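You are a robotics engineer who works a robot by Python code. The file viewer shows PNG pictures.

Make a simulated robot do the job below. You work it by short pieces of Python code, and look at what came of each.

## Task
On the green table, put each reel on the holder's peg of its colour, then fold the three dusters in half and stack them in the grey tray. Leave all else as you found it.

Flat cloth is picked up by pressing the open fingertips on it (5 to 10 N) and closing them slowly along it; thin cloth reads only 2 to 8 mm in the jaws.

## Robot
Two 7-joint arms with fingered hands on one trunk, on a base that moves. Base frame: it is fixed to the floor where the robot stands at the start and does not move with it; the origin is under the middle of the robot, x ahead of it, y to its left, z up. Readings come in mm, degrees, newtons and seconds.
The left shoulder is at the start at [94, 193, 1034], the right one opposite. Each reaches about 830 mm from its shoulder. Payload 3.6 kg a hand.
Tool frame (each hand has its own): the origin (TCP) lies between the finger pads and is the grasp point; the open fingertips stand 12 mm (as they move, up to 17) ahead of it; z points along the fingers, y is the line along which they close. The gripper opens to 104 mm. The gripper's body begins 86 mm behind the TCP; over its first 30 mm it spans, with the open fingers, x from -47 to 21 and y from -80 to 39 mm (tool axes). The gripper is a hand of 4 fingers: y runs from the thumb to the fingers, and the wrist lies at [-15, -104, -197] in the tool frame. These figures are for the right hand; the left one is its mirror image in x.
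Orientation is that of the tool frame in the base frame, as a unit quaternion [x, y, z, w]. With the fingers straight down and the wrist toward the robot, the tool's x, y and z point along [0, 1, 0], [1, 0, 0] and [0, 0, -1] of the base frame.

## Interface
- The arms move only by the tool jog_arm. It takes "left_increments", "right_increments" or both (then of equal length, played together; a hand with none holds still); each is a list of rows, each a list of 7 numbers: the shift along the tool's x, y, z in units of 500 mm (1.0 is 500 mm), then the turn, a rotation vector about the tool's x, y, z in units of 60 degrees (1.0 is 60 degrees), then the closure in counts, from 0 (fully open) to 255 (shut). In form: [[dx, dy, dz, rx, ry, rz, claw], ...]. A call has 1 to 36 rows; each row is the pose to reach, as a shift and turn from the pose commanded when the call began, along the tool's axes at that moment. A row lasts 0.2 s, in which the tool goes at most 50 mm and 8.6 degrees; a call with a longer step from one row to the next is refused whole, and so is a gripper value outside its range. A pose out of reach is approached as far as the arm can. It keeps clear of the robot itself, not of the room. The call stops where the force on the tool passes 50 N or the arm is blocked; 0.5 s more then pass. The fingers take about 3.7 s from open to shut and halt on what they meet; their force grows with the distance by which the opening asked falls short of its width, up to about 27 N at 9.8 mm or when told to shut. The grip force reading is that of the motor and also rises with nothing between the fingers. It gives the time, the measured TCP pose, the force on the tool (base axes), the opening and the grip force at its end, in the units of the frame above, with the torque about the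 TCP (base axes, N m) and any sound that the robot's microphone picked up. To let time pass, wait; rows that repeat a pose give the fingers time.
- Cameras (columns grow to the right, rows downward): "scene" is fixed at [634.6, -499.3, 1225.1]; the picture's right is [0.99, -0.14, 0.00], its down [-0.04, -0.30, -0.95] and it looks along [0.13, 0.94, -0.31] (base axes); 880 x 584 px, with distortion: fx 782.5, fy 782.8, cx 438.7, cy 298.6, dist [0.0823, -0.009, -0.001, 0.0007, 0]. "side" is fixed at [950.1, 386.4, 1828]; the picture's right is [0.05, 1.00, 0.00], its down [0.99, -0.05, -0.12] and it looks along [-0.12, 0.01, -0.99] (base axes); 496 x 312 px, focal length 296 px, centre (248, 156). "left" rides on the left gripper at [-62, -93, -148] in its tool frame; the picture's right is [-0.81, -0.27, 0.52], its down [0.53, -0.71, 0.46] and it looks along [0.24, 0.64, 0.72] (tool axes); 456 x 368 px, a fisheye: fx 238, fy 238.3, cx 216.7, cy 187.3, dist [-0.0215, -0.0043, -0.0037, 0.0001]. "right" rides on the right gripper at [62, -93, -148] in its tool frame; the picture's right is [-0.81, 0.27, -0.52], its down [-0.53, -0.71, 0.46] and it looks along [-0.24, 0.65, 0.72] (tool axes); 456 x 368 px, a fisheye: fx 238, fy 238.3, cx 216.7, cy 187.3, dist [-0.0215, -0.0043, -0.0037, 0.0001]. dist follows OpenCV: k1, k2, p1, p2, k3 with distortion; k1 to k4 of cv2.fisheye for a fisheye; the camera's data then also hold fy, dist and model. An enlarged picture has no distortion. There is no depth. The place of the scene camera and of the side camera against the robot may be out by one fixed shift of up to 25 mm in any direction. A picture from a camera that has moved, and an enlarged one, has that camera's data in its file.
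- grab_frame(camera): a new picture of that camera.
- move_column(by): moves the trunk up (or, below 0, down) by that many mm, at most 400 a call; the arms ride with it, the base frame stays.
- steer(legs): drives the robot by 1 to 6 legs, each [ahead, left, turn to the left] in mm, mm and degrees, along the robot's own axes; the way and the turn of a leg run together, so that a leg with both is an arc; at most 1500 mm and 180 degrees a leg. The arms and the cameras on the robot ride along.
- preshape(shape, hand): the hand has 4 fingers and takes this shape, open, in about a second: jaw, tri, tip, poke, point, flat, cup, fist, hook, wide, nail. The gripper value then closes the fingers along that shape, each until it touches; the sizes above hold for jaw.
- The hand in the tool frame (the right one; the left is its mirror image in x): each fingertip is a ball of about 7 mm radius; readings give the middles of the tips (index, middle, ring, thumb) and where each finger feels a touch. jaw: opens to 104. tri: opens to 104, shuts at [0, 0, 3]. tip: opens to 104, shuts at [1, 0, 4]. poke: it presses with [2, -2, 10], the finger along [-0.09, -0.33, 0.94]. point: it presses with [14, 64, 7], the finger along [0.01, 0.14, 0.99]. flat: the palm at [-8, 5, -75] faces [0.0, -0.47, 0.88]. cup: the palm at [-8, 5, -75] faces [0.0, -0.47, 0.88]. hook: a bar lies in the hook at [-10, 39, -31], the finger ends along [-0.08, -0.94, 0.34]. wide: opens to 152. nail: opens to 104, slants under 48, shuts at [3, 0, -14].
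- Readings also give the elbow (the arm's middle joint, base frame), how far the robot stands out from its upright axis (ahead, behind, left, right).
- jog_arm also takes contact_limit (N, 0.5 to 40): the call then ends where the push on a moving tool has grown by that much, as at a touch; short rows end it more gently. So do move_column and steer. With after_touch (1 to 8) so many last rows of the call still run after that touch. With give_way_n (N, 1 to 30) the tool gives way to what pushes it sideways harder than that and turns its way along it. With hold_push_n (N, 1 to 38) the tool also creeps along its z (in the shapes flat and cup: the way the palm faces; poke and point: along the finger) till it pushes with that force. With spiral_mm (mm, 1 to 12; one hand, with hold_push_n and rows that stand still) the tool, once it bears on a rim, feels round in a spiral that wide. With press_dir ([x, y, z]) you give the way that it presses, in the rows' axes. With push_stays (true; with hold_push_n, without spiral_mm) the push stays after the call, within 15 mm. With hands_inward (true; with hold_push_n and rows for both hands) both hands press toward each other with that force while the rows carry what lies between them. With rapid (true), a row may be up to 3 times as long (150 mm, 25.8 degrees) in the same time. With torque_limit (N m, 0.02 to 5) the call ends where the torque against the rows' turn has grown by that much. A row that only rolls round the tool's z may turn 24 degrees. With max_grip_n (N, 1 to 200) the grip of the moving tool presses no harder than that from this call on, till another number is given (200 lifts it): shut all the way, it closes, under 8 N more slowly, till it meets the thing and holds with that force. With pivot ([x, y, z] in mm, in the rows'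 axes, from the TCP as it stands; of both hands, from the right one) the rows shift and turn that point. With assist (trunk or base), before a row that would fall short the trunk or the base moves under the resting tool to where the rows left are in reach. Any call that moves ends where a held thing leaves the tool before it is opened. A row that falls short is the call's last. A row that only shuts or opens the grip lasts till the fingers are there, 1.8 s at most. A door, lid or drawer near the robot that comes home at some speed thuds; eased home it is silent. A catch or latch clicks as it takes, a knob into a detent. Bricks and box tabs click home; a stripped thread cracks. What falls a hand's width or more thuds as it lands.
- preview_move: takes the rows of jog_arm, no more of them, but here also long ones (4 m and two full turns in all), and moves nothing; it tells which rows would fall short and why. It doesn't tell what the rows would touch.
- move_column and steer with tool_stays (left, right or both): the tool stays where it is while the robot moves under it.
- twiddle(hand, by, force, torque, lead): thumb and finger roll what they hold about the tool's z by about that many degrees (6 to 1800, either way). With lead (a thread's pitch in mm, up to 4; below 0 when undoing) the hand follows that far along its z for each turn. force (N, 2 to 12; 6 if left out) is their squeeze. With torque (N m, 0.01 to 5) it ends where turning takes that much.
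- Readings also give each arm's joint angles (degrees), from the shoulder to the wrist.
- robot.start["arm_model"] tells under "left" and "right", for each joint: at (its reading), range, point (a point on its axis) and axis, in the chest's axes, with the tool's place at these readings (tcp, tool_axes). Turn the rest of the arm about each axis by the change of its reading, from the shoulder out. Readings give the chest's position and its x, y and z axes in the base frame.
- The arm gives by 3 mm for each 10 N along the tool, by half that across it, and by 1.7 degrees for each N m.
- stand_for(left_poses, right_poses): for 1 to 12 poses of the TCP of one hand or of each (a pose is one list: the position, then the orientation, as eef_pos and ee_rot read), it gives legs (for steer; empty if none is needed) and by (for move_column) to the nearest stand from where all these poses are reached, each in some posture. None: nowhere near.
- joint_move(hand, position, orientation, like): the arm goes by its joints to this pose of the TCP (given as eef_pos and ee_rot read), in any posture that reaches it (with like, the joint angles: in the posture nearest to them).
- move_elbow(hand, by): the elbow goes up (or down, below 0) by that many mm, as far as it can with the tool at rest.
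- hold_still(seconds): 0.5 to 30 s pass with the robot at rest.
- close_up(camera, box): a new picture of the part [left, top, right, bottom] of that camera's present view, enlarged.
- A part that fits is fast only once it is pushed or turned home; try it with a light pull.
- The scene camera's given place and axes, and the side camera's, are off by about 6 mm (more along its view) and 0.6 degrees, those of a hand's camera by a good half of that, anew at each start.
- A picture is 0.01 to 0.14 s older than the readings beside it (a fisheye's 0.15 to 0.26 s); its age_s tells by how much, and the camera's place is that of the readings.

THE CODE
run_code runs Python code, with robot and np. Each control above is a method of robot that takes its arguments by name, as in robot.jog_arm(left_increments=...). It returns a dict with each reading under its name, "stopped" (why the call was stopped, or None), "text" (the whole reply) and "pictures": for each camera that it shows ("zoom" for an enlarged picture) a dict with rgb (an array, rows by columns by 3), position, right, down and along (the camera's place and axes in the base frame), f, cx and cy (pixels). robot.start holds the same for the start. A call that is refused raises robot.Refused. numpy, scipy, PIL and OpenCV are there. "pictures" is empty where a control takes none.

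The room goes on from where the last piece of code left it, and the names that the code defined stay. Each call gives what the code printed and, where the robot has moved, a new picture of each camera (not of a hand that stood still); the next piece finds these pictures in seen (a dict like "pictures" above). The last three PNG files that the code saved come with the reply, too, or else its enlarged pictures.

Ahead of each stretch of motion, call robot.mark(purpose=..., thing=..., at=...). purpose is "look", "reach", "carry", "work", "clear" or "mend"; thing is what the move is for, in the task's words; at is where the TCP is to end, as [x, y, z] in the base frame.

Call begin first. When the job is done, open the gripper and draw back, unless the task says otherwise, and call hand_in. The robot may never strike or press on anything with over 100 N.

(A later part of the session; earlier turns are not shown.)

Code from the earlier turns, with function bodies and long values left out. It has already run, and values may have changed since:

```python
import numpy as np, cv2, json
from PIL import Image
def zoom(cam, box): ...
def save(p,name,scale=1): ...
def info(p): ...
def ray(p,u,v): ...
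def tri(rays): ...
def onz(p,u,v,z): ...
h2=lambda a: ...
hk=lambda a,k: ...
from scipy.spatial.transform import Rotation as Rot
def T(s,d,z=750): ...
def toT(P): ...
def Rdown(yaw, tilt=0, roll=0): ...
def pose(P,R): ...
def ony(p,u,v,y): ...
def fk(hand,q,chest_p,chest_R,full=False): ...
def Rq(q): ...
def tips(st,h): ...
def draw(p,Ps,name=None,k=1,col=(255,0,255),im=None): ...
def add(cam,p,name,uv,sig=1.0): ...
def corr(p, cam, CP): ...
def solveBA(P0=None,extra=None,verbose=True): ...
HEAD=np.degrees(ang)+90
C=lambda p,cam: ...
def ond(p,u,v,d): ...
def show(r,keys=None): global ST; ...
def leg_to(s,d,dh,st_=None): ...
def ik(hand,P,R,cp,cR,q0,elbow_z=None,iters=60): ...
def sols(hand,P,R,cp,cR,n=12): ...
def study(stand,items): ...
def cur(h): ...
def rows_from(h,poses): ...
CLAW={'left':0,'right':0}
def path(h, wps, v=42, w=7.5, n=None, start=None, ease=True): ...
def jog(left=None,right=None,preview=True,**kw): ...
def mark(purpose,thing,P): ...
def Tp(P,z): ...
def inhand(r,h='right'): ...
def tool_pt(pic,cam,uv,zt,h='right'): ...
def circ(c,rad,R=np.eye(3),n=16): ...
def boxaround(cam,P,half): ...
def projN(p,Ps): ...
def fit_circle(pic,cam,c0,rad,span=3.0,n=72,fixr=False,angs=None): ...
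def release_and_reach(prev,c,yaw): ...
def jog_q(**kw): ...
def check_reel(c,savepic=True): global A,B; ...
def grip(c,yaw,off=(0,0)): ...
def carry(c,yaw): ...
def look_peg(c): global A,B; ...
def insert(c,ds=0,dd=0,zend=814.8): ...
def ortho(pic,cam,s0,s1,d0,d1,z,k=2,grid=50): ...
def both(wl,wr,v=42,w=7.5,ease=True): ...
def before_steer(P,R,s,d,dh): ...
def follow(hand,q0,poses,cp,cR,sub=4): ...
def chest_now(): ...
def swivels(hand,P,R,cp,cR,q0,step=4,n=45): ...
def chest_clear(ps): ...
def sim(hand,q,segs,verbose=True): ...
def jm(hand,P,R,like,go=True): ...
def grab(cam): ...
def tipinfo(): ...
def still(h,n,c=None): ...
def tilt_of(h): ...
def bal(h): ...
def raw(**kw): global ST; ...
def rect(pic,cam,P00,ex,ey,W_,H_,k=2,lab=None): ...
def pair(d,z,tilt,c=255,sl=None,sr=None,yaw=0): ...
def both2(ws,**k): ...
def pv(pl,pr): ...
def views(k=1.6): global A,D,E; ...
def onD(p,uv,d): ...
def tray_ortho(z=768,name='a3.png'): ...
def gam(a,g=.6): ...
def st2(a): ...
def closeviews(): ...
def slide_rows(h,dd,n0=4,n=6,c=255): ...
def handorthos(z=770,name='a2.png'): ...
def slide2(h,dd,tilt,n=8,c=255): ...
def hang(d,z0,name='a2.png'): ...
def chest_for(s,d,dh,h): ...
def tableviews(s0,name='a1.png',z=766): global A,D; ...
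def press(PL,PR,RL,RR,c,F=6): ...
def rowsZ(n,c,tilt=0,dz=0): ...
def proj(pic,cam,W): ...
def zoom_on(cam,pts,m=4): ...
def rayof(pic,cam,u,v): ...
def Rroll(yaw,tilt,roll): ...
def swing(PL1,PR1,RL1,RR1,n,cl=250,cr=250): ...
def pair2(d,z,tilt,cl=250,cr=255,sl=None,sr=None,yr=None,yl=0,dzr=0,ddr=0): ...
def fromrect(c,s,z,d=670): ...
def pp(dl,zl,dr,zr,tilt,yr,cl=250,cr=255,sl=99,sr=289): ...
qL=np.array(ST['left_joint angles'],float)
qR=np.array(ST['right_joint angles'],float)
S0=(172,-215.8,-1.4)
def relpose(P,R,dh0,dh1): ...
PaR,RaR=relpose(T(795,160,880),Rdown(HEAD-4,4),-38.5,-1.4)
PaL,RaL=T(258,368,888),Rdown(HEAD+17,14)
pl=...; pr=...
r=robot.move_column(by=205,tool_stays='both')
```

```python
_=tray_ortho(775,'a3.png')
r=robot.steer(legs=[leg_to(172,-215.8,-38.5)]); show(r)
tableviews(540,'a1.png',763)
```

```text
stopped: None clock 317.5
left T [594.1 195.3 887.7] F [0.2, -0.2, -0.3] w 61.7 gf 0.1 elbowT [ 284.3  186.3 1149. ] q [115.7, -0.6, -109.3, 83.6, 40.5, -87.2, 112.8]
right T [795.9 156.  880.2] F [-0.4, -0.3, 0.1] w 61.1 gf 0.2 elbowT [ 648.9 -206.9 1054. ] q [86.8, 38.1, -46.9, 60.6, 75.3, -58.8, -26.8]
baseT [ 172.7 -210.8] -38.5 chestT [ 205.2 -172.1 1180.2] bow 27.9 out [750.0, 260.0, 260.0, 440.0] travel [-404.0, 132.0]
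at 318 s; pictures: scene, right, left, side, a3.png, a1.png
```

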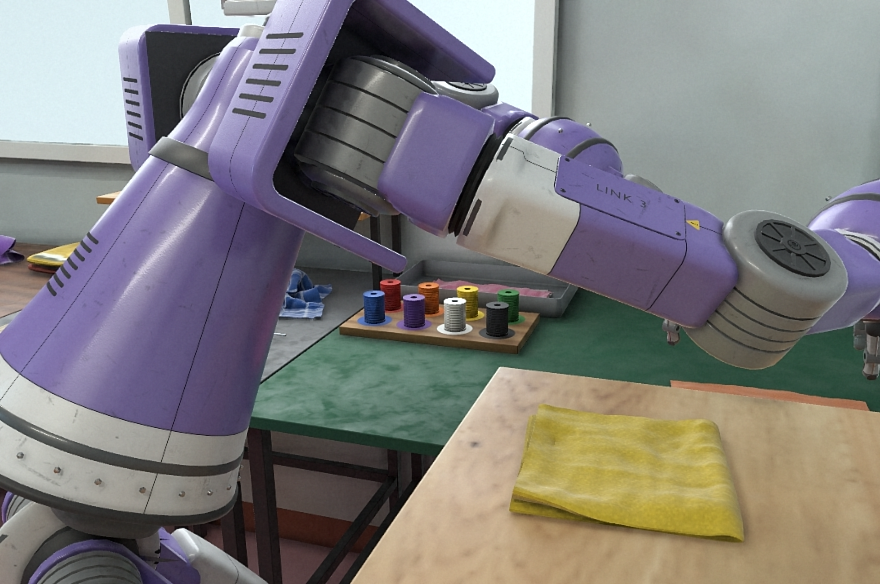

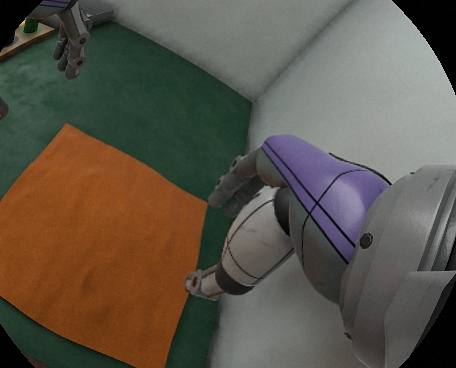

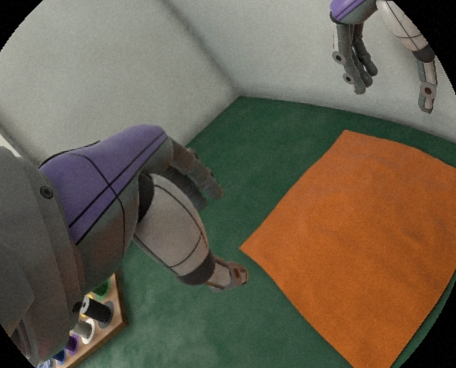

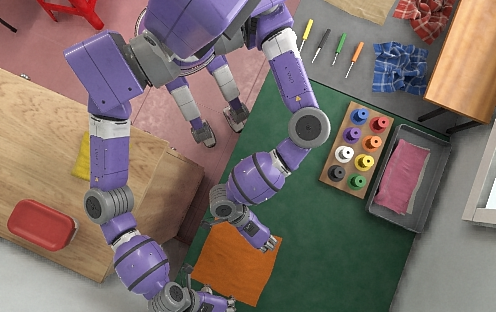

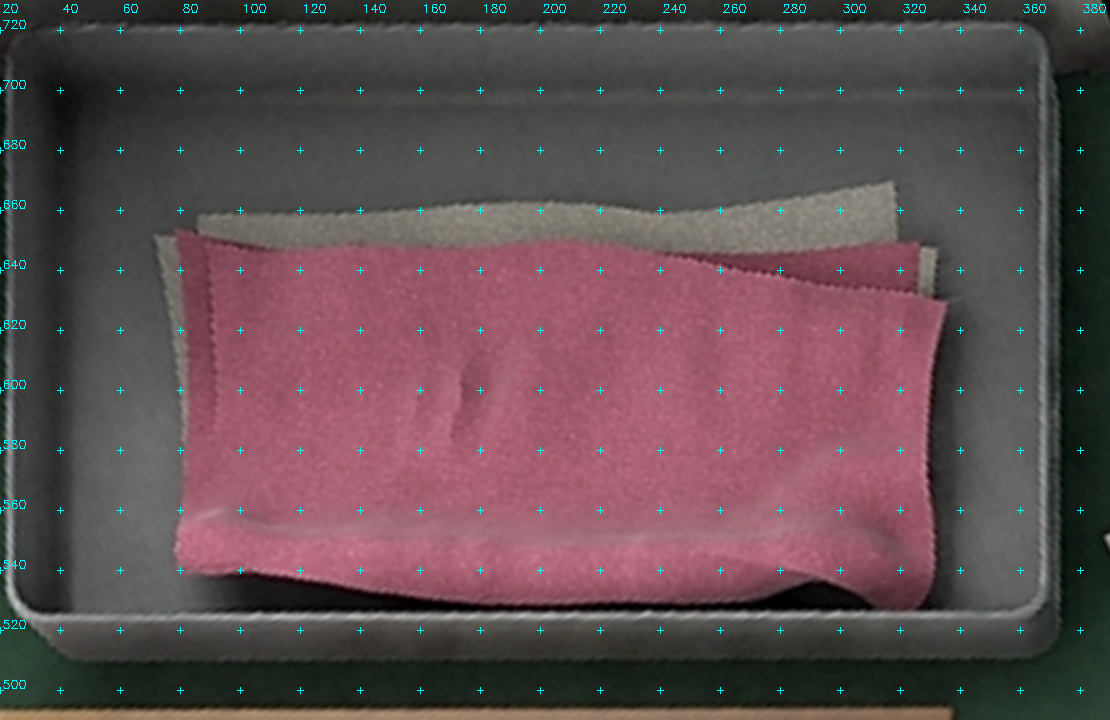

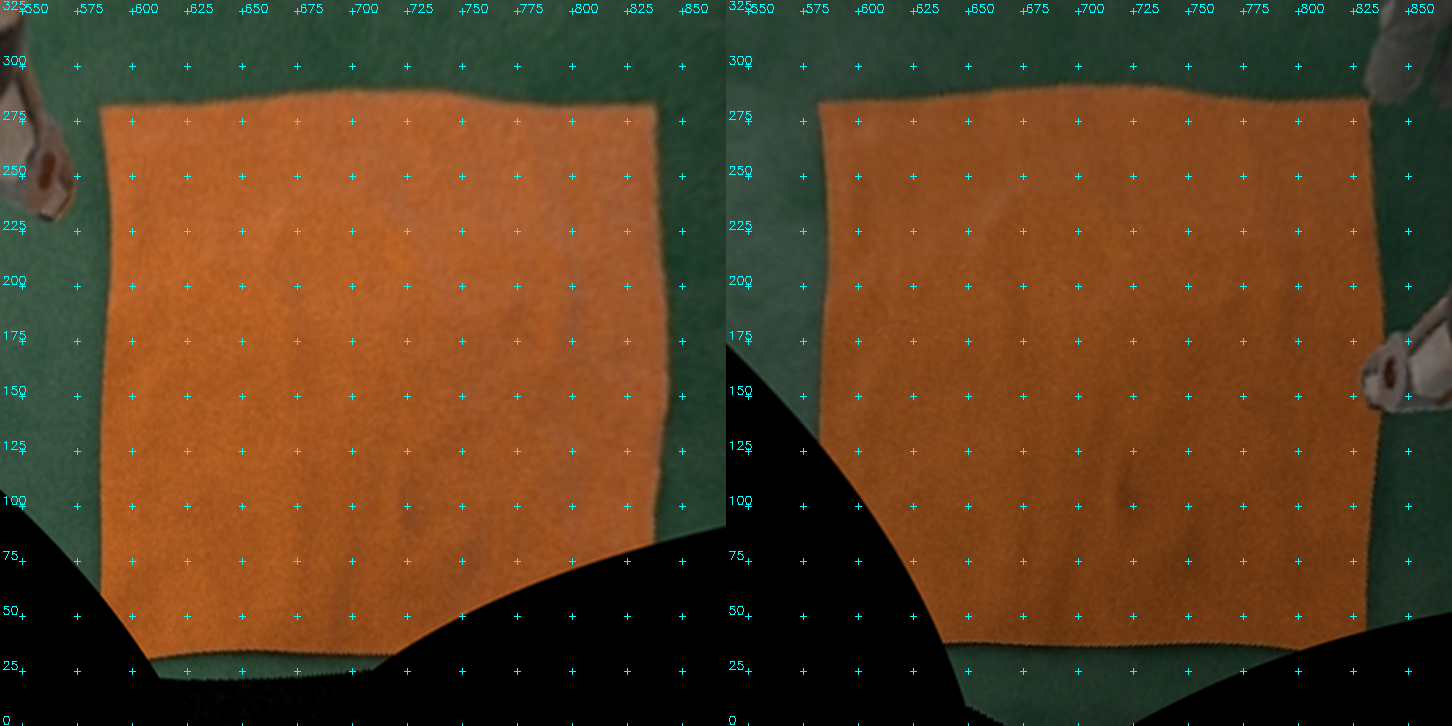

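```python
RLo=Rdown(HEAD-2,0.5); RRo=Rdown(HEAD-3,0.5)
PLo=T(609,158,779); PRo=T(809,160,779)
pl,pr=both([(T(606,166,825),Rdown(HEAD-6,4),103),(PLo,RLo,103)],[(T(806,159,825),Rdown(HEAD-3.5,1.5),103),(PRo,RRo,103)],v=22,w=6); print(len(pl))
cp,cR=chest_now()
for hand,pp_,Pe,Re in (('left',pl,PLo,RLo),('right',pr,PRo,RRo)):
    o=follow(hand,ST[hand+'_joint angles'],pp_+[(Tp(Pe,769),Re,0)],cp,cR)
    print(hand,o[-1][0].round(),round(o[-1][1],3),'clear',[round(chest_clear(x[2])) for x in o],'wrist',toT(o[-1][2][5]))
pv(pl+[(Tp(PLo,768),RLo,103)],pr+[(Tp(PRo,768),RRo,103)])
```

```text
8
left [  99.  -16. -107.   49.   47.  -83.  114.] 0.0 clear [252, 245, 238, 233, 230, 227, 226, 226, 225] wrist [590.3  52.4 965.3]
right [ 88.  24. -46.  27.  80. -52. -52.] 0.0 clear [103, 100, 97, 94, 93, 92, 93, 94, 97] wrist [818.3  53.1 965.4]
every row is in reach
at 318 s; pictures: scene, side
```

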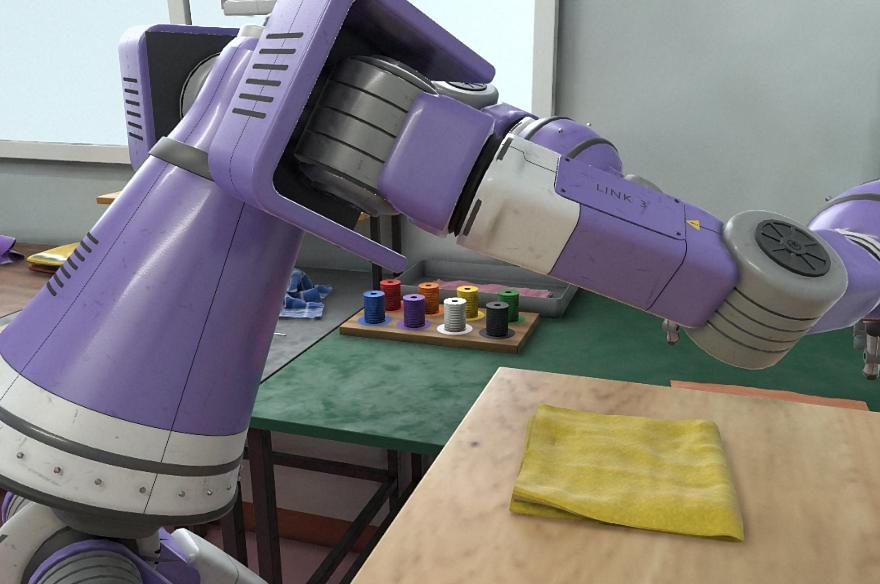

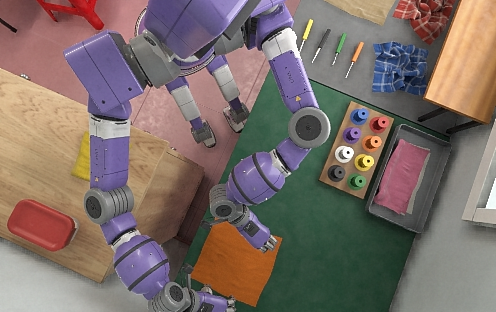

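```python
mark('reach','orange duster',Tp(PRo,772.5))
r=jog_q(left=pl,right=pr)
r=raw(left_increments=rowsZ(5,103),right_increments=rowsZ(5,103),hold_push_n=7.5,push_stays=True,max_grip_n=10); tipinfo()
print(toT(r['right_elbow']))
tableviews(540,'a2.png',764); closeviews()
```

```text
left T [608.5 158.7 778.9] F [0.0, 0.2, 0.4] w 61.7 gf 0.1 elb [ 314.  107. 1046.] stop: None []
right T [808.  160.4 778.9] F [-0.2, 0.0, -0.3] w 61.1 gf 0.1 elb [ 619. -148. 1039.] stop: None []
left T [608.4 158.7 772.6] F [-0.9, 1.0, 8.0] w 62.3 gf 0.0 bal -0.181 tilt [ 0.6 -0.3] stop: None
right T [808.7 161.1 772.4] F [-0.9, -0.8, 6.5] w 61.4 gf 0.1 bal -0.188 tilt [ 0.5 -0.1] stop: None
left tips [[-6.6, 37.7, 3.9], [10.9, 38.2, 3.9], [27.7, 38.8, -0.1], [0.9, -37.9, 2.9]] touch None tq [-0.14, 0.12, 0.02] meanF [-0.24, 0.51, 4.6]
right tips [[5.5, 37.6, 4.0], [-11.5, 37.5, 4.0], [-27.8, 37.7, 0.2], [-0.2, -39.1, 2.4]] touch None tq [-0.2, 0.03, -0.04] meanF [-0.51, -0.71, 3.81]
[ 615.3 -138.7 1041. ]
at 321 s; pictures: scene, right, left, side, a2.png, a1.png
```

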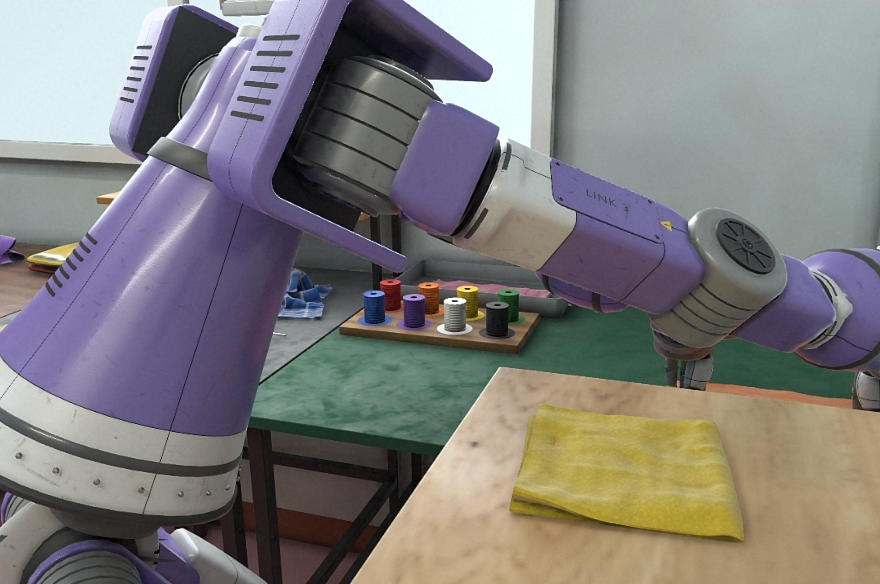

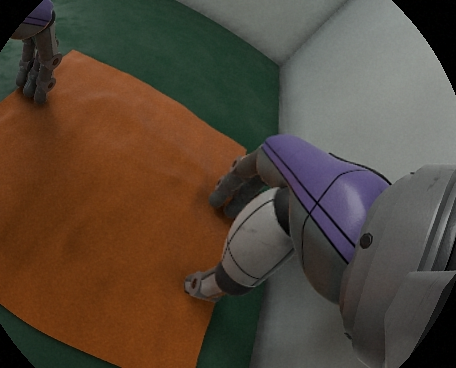

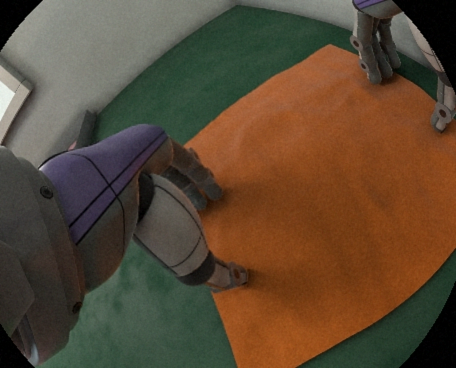

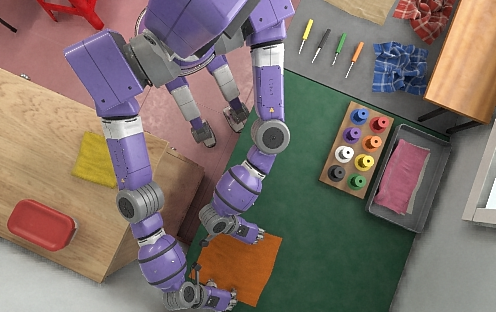

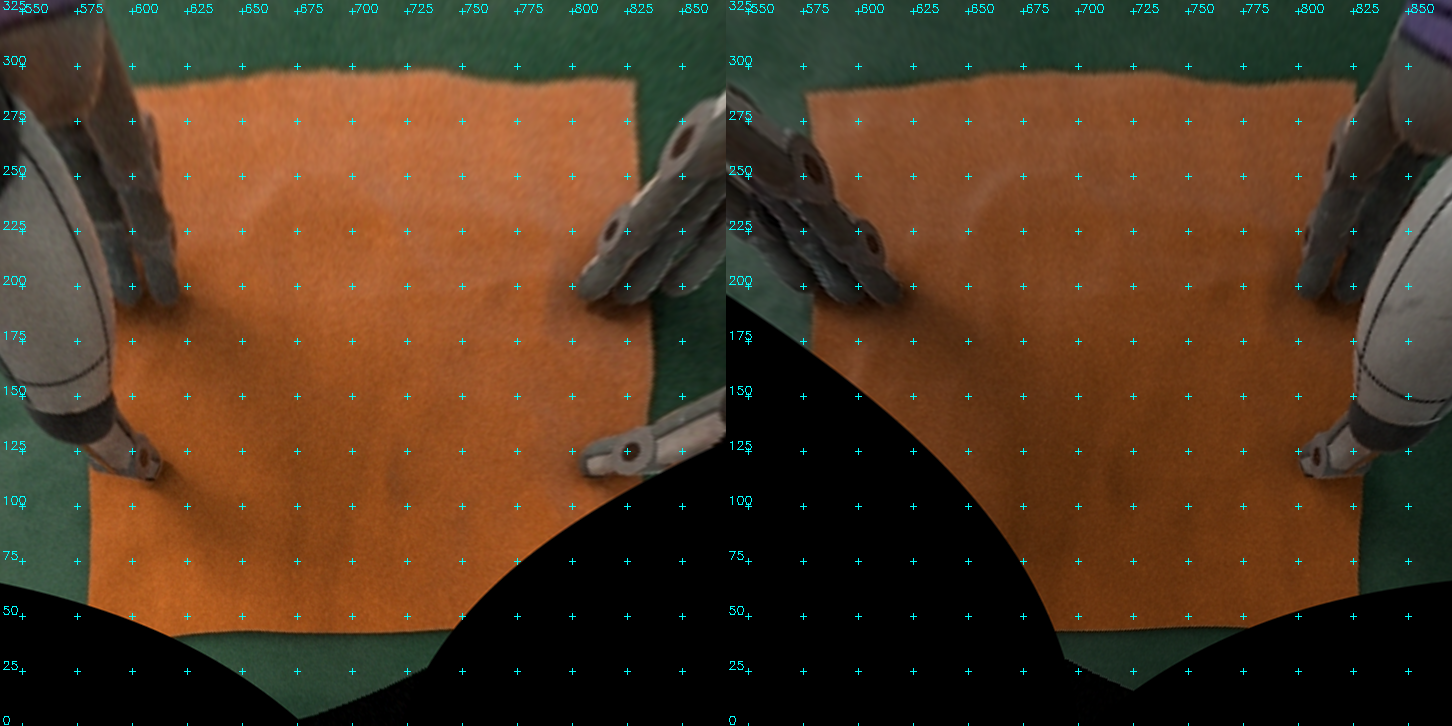

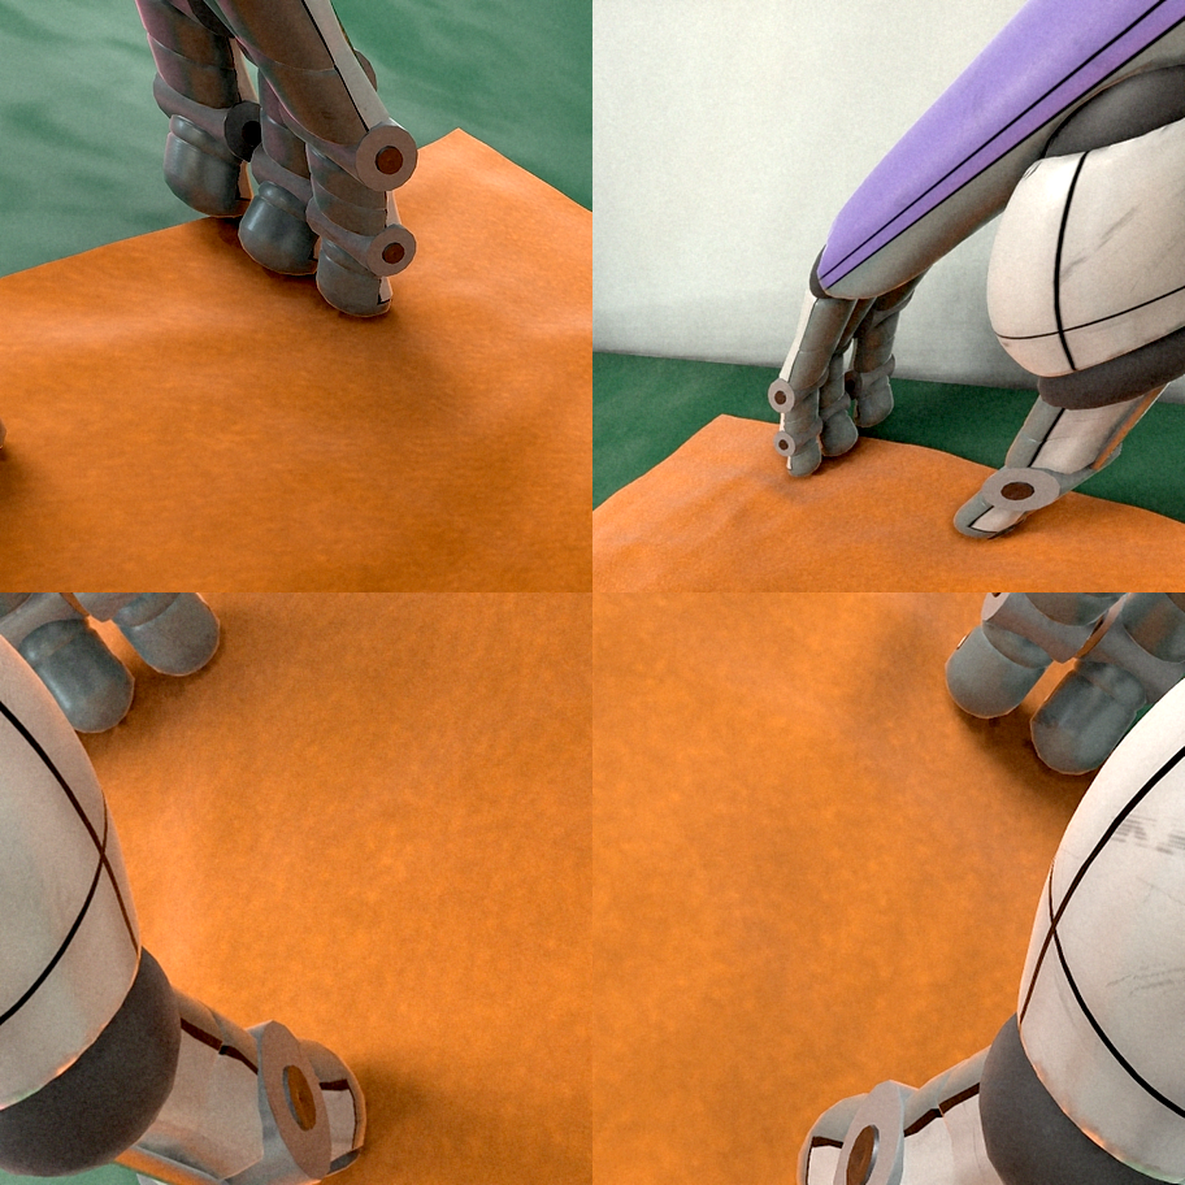

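```python
RLo=Rdown(HEAD-2,0.2); RRo=Rdown(HEAD-3,0.15)
PL0,_=cur('left'); PR0,_=cur('right')
mark('reach','orange duster',T(808,167.5,772.5))
pl=[(Tp(PL0,777),RLo,103),(T(607,162,778),RLo,103),(T(606,164.5,777),RLo,103)]
pr=[(Tp(PR0,777),RRo,103),(T(808,165,778),RRo,103),(T(808,167.5,777),RRo,103)]
r=jog_q(left=pl,right=pr)
r=raw(left_increments=rowsZ(4,103),right_increments=rowsZ(4,103),hold_push_n=7.5,push_stays=True); tipinfo()
```

```text
left T [606.  164.5 773.5] F [-0.1, 0.1, -0.1] w 61.7 gf 0.0 elb [ 312.  108. 1044.] stop: None []
right T [807.8 167.1 773. ] F [-0.7, -0.4, 1.0] w 60.5 gf 0.0 elb [ 611. -126. 1047.] stop: None []
left T [606.3 164.8 772.5] F [-0.5, -0.3, 8.2] w 61.4 gf 0.1 bal 0.032 tilt [0.4 0.1] stop: None
right T [807.6 167.8 772.1] F [-1.1, -2.2, 8.2] w 61.1 gf 0.1 bal -0.052 tilt [ 0.4 -0. ] stop: None
left tips [[-5.7, 37.8, 3.9], [10.9, 38.2, 3.9], [27.7, 38.8, -0.1], [-0.5, -38.7, 2.8]] touch None tq [0.07, 0.06, 0.03] meanF [-0.4, 0.16, 6.59]
right tips [[6.3, 38.0, 4.1], [-10.6, 37.2, 3.2], [-27.8, 37.7, 0.2], [-0.2, -39.6, 3.3]] touch None tq [-0.06, 0.0, -0.08] meanF [-0.76, -1.22, 5.81]
at 323 s; pictures: scene, right, left, side
```

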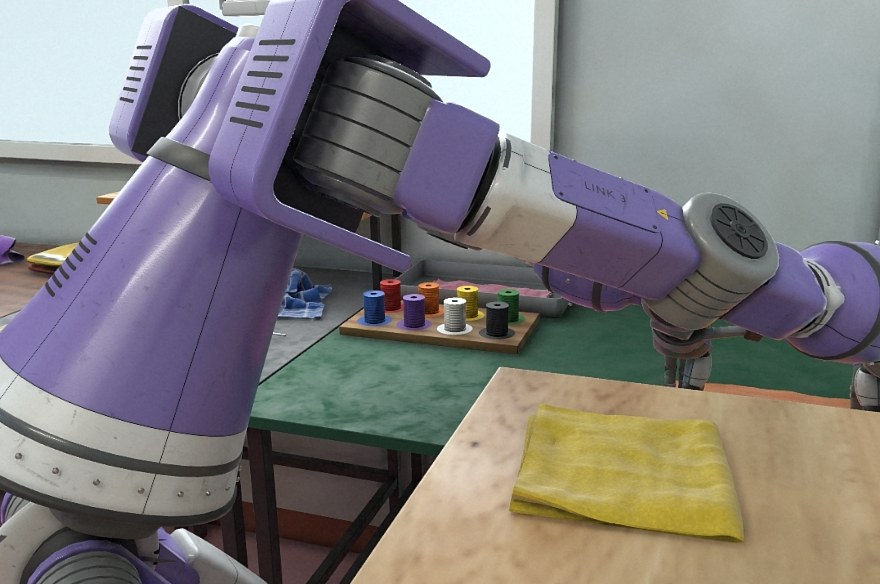

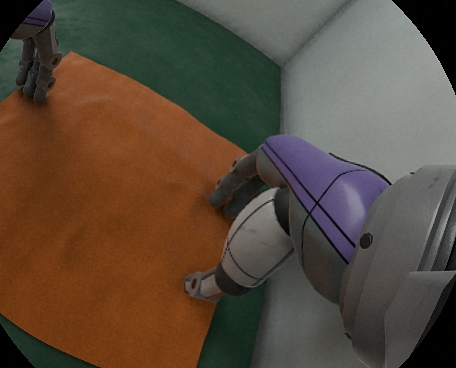

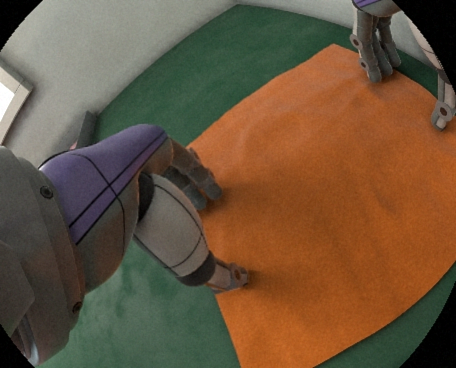

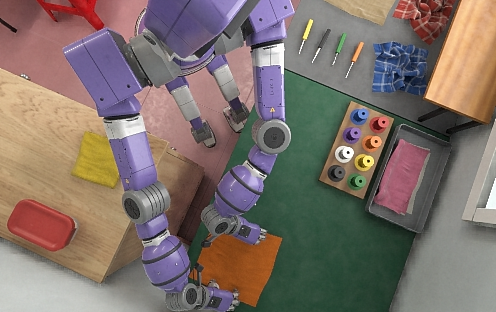

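```python
mark('work','orange duster',T(807.6,167.8,772))
n=13
L=[[0,0,0,-(0.6*(i+1)/n)/60,0,0,float(c)] for i,c in enumerate(np.linspace(103,203,n+1)[1:])]
R_=[[0,0,0,-(0.4*(i+1)/n)/60,0,0,float(c)] for i,c in enumerate(np.linspace(103,203,n+1)[1:])]
r=raw(left_increments=L,right_increments=R_,hold_push_n=8,push_stays=True); tipinfo()
```

```text
left T [606.6 169.2 771.9] F [3.2, 4.7, 8.4] w 20.5 gf 3.1 bal 0.261 tilt [1.6 0.2] stop: None
right T [807.9 171.1 771.4] F [2.3, 4.2, 7.5] w 20.5 gf 4.5 bal 0.185 tilt [1.2 0.1] stop: None
left tips [[-5.6, 18.2, 3.7], [11.0, 16.1, 3.9], [26.5, 13.9, -0.7], [-1.3, -6.7, -0.2]] touch None tq [0.21, -0.16, 0.05] meanF None
right tips [[5.8, 17.8, 2.9], [-11.0, 17.0, 3.5], [-28.7, 13.8, 0.0], [1.4, -5.6, -0.6]] touch None tq [0.15, -0.11, -0.07] meanF None
at 328 s; pictures: scene, right, left, side
```

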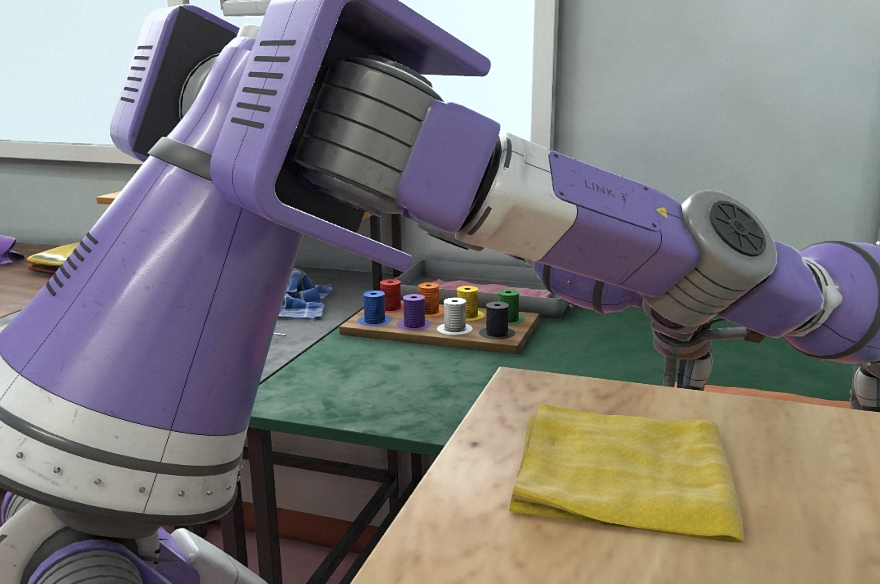

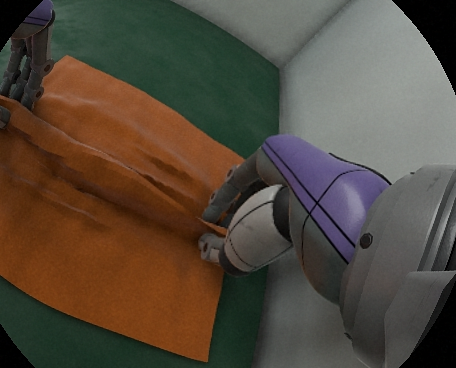

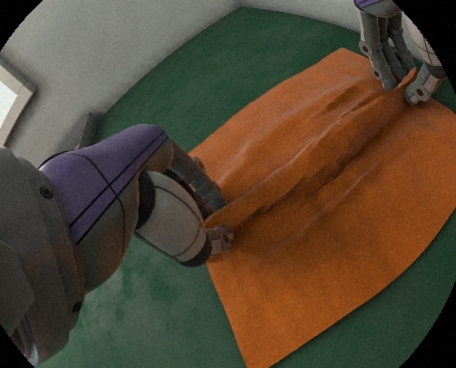

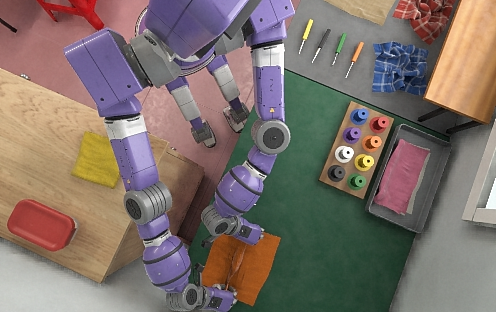

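```python
E=zoom('side',[180,200,295,312])
Image.fromarray(st2(ortho(E,'side',540,880,0,330,763,k=3,grid=20))).save('a3.png')
tableviews(540,'a2.png',764); closeviews()
```

```text
at 328 s; pictures: a3.png, a2.png, a1.png
```

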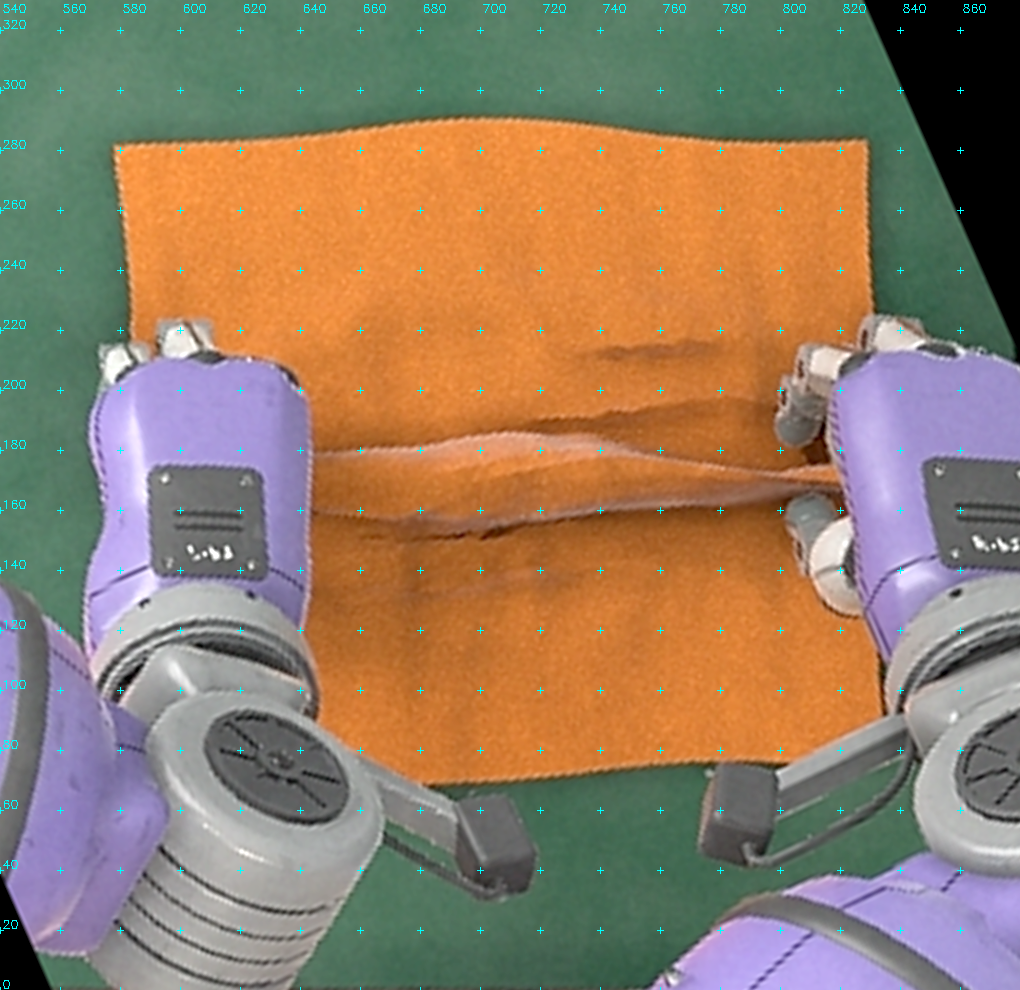

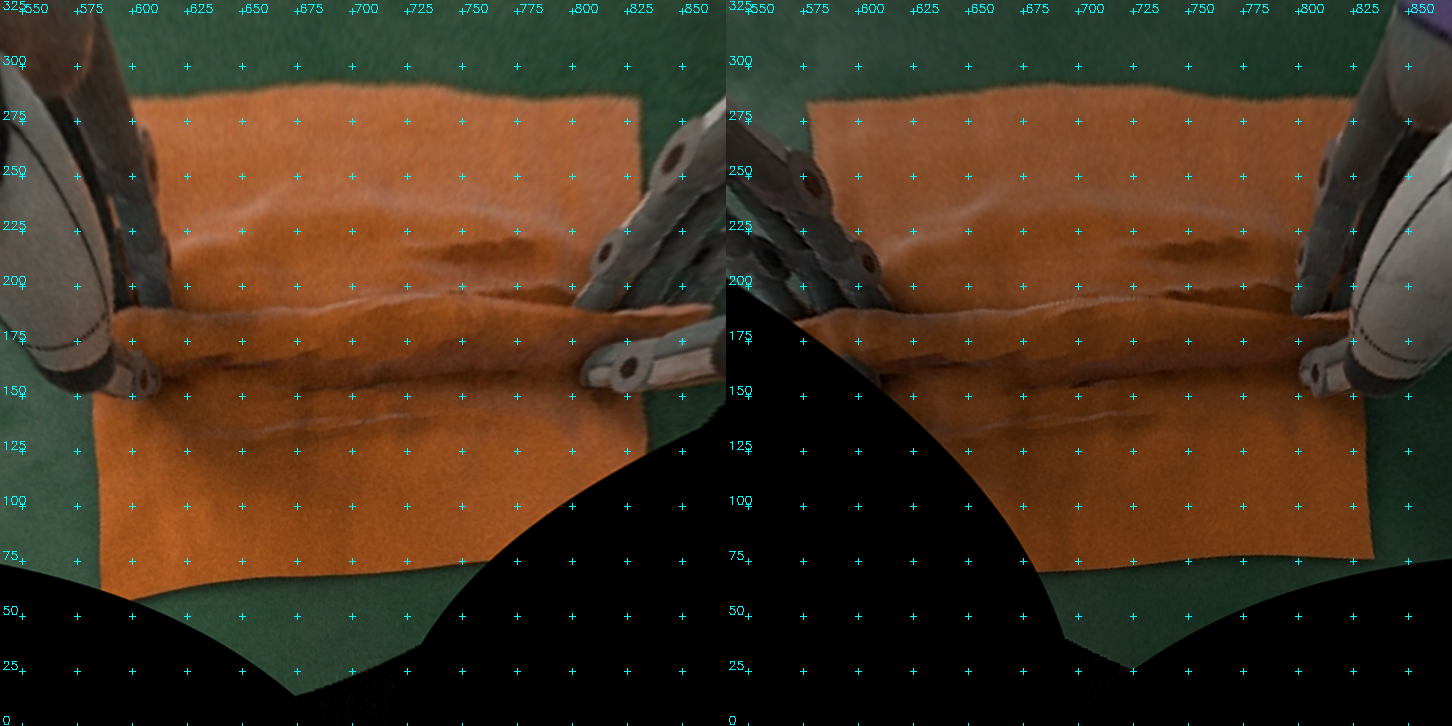

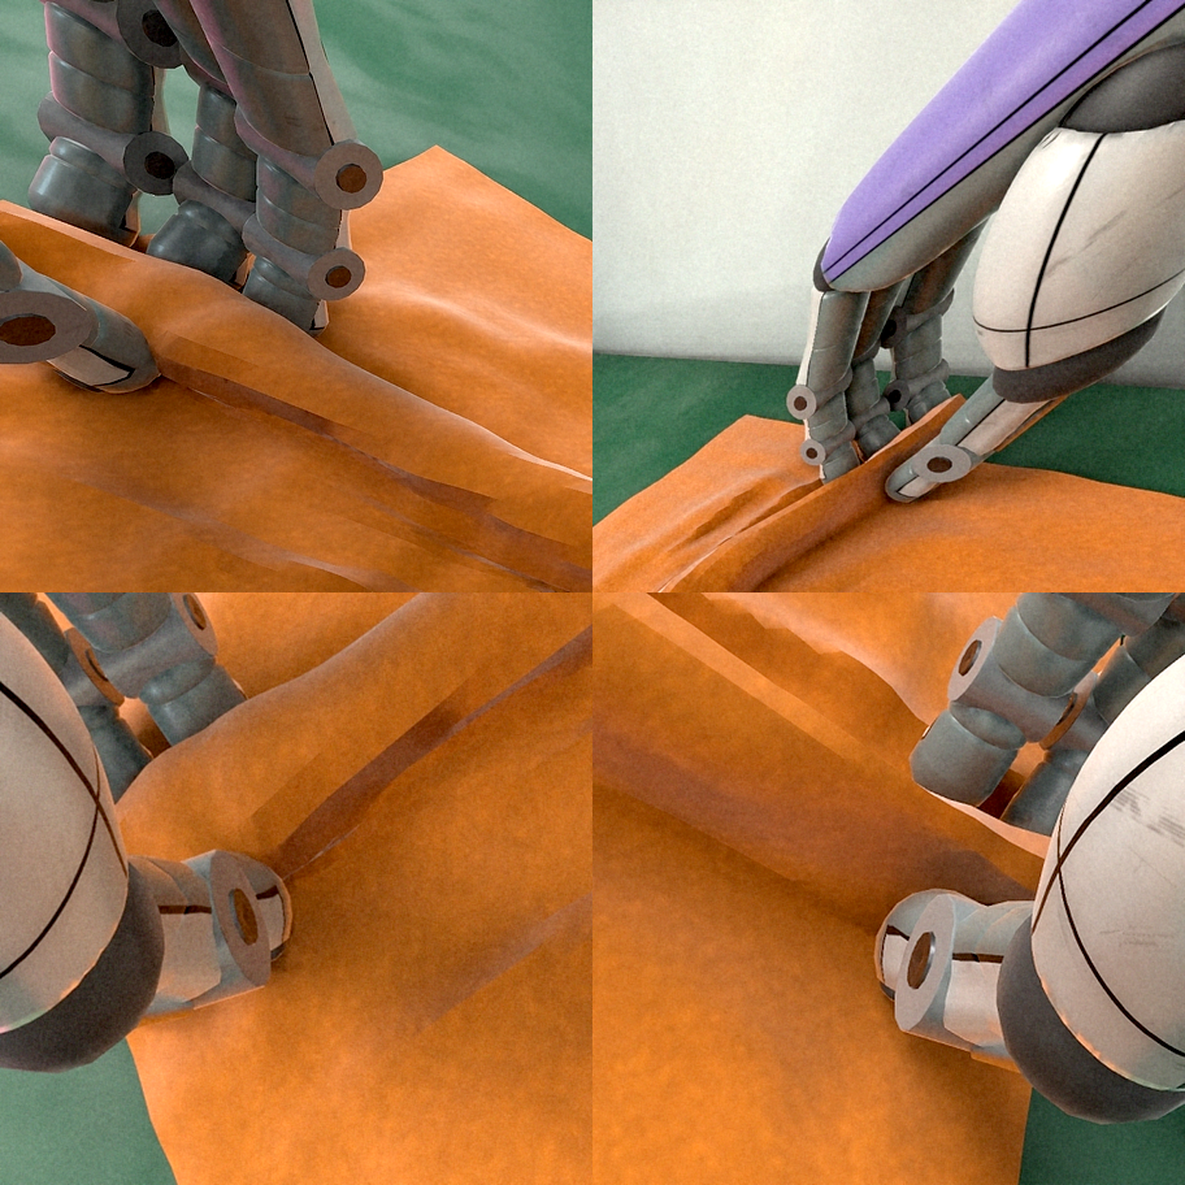

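```python
r=raw(left_increments=rowsZ(3,255),right_increments=rowsZ(3,255),max_grip_n=7.8); tipinfo()
closeviews(); tableviews(540,'a2.png',764)
```

```text
left T [606.4 168.3 772. ] F [2.9, 4.1, 8.6] w 15.5 gf 7.6 bal 0.211 tilt [1.5 0.1] stop: None
right T [807.5 172.  772.5] F [2.5, 4.4, 8.5] w 12.4 gf 7.9 bal 0.243 tilt [1.2 0.2] stop: None
left tips [[-5.9, 16.2, 4.3], [11.5, 14.0, 3.5], [27.0, 10.4, 0.7], [-0.4, -4.7, 0.5]] touch None tq [0.18, -0.11, 0.06] meanF [2.56, 3.87, 8.48]
right tips [[6.2, 15.9, 5.5], [-11.1, 12.8, 3.2], [-28.1, 9.9, 0.1], [0.5, -3.3, -0.5]] touch None tq [0.24, -0.07, -0.05] meanF [1.73, 4.21, 8.84]
at 329 s; pictures: scene, right, left, side, a1.png, a2.png
```

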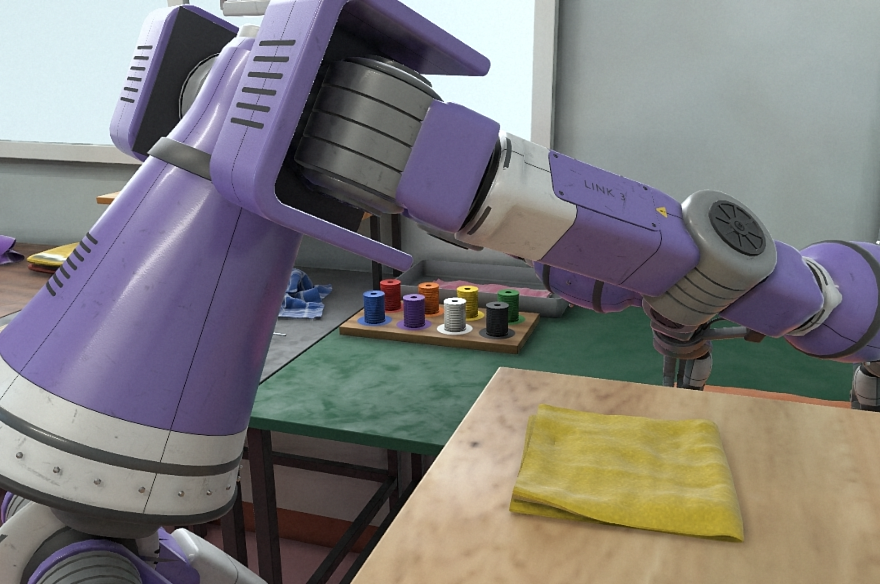

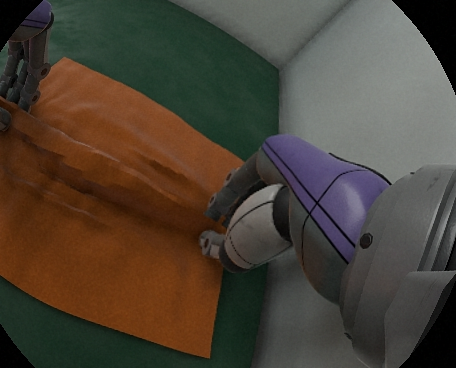

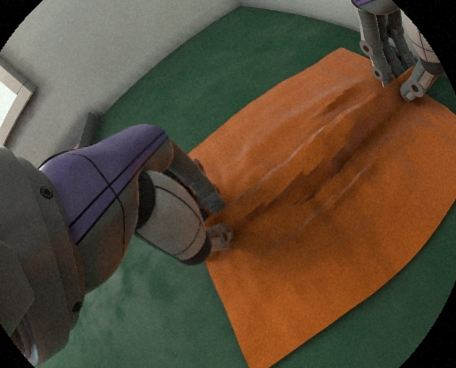

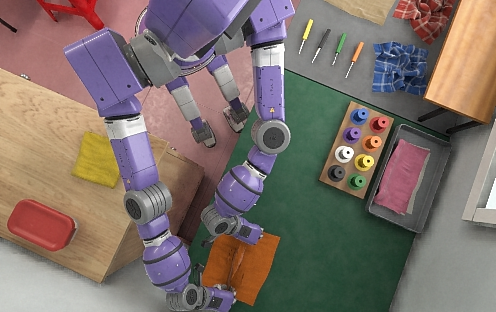

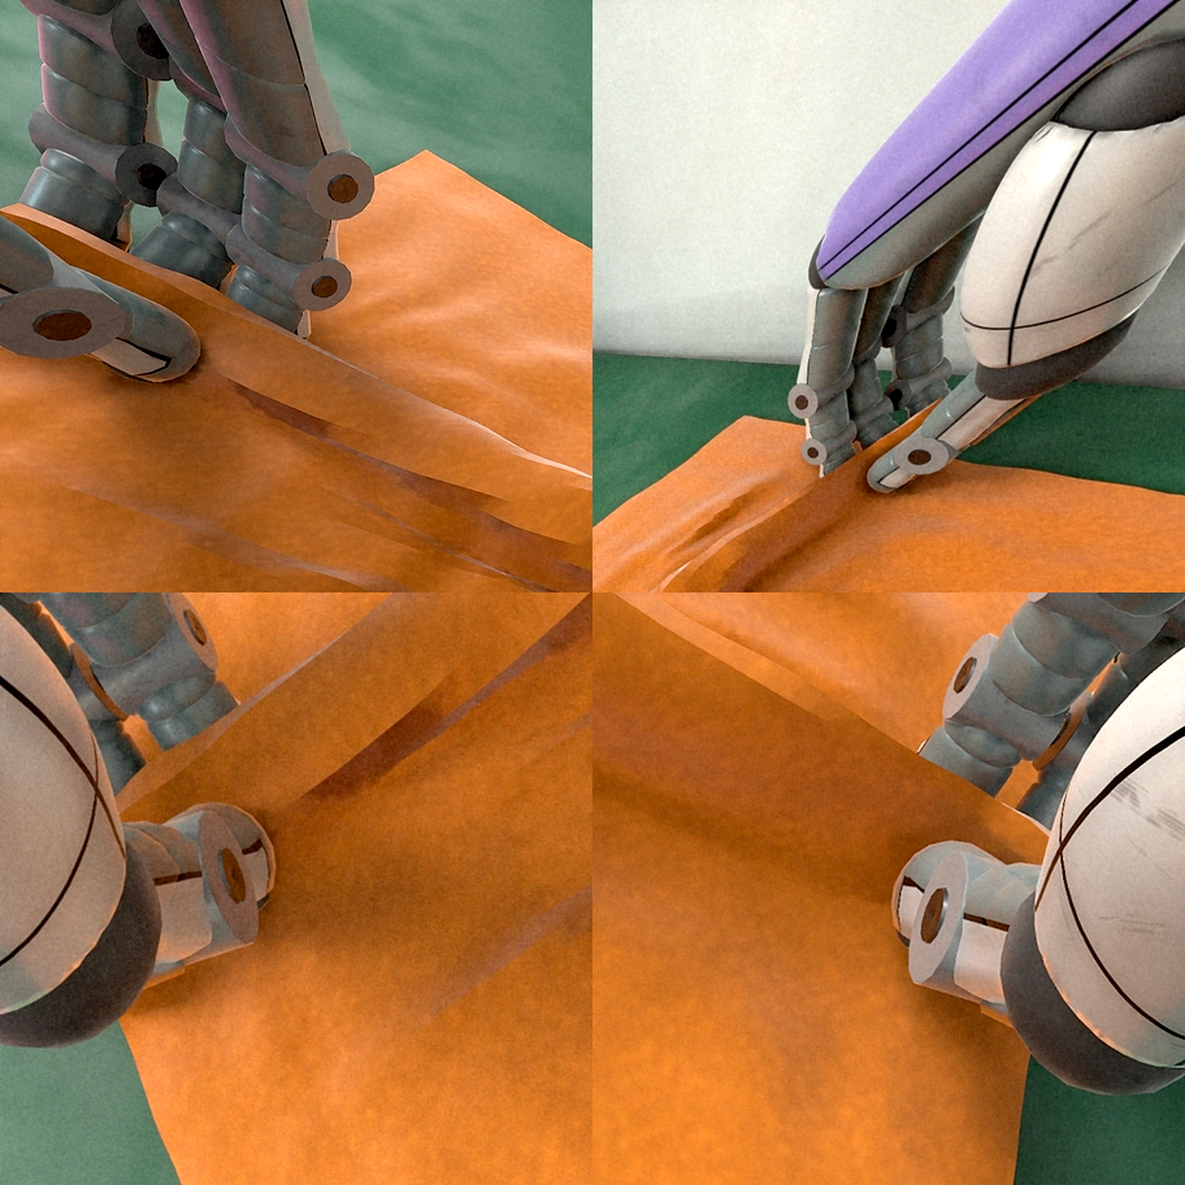

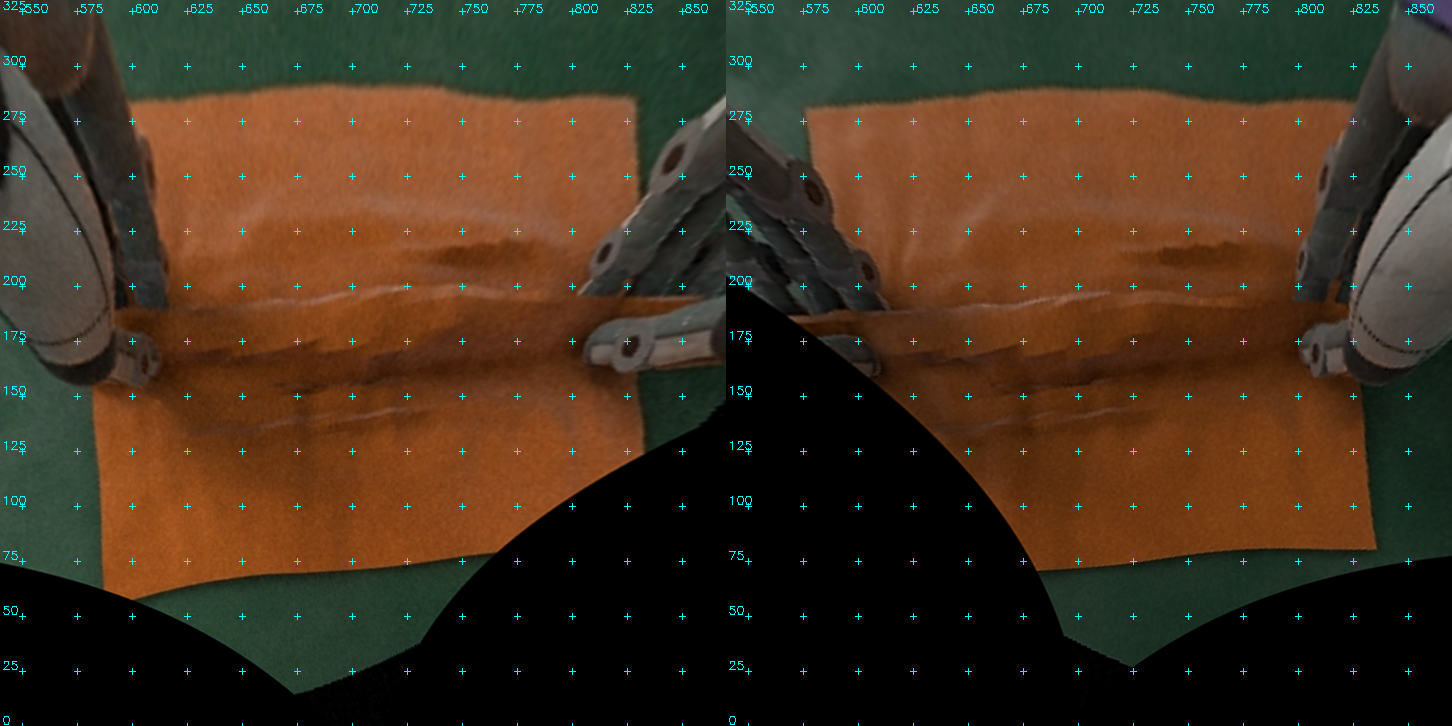

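```python
PL0,RL0=cur('left'); PR0,RR0=cur('right')
zs=[774.5,777,781,788,798,812,830,852,877,903,928,950,968,980,985]
PLe=T(600,180,0); PRe=T(799,183,0)
pl=[];pr=[]
for z in zs:
    u=np.clip((z-800)/185,0,1); uu=u**2
    pl.append((Tp(PL0*(1-uu)+PLe*uu,z),Rdown(HEAD-2*(1-u),1.2+9*uu),255)); pr.append((Tp(PR0*(1-uu)+PRe*uu,z),Rdown(HEAD-3*(1-u),1.2+9*uu),255))
mark('work','orange duster',Tp(PRe,985))
r=jog_q(left=pl,right=pr); tipinfo()
```

```text
left T [600.2 178.7 980.9] F [0.1, 0.0, -0.3] w 2.2 gf 7.5 elb [ 316.  150. 1161.] stop: None []
right T [799.2 180.3 978.6] F [-0.2, -0.6, -0.1] w 7.4 gf 8.0 elb [ 655. -187. 1088.] stop: None []
left tips [[-5.8, 9.6, 4.9], [10.7, 7.3, 2.6], [27.6, 3.3, 0.0], [-0.6, -3.7, 1.4]] touch None tq [0.02, -0.02, 0.01] meanF None
right tips [[5.4, 11.8, 3.7], [-10.8, 10.8, 4.2], [-27.9, 6.0, 0.4], [1.3, -3.4, 0.5]] touch None tq [0.07, -0.01, 0.0] meanF None
at 333 s; pictures: scene, right, left, side
```

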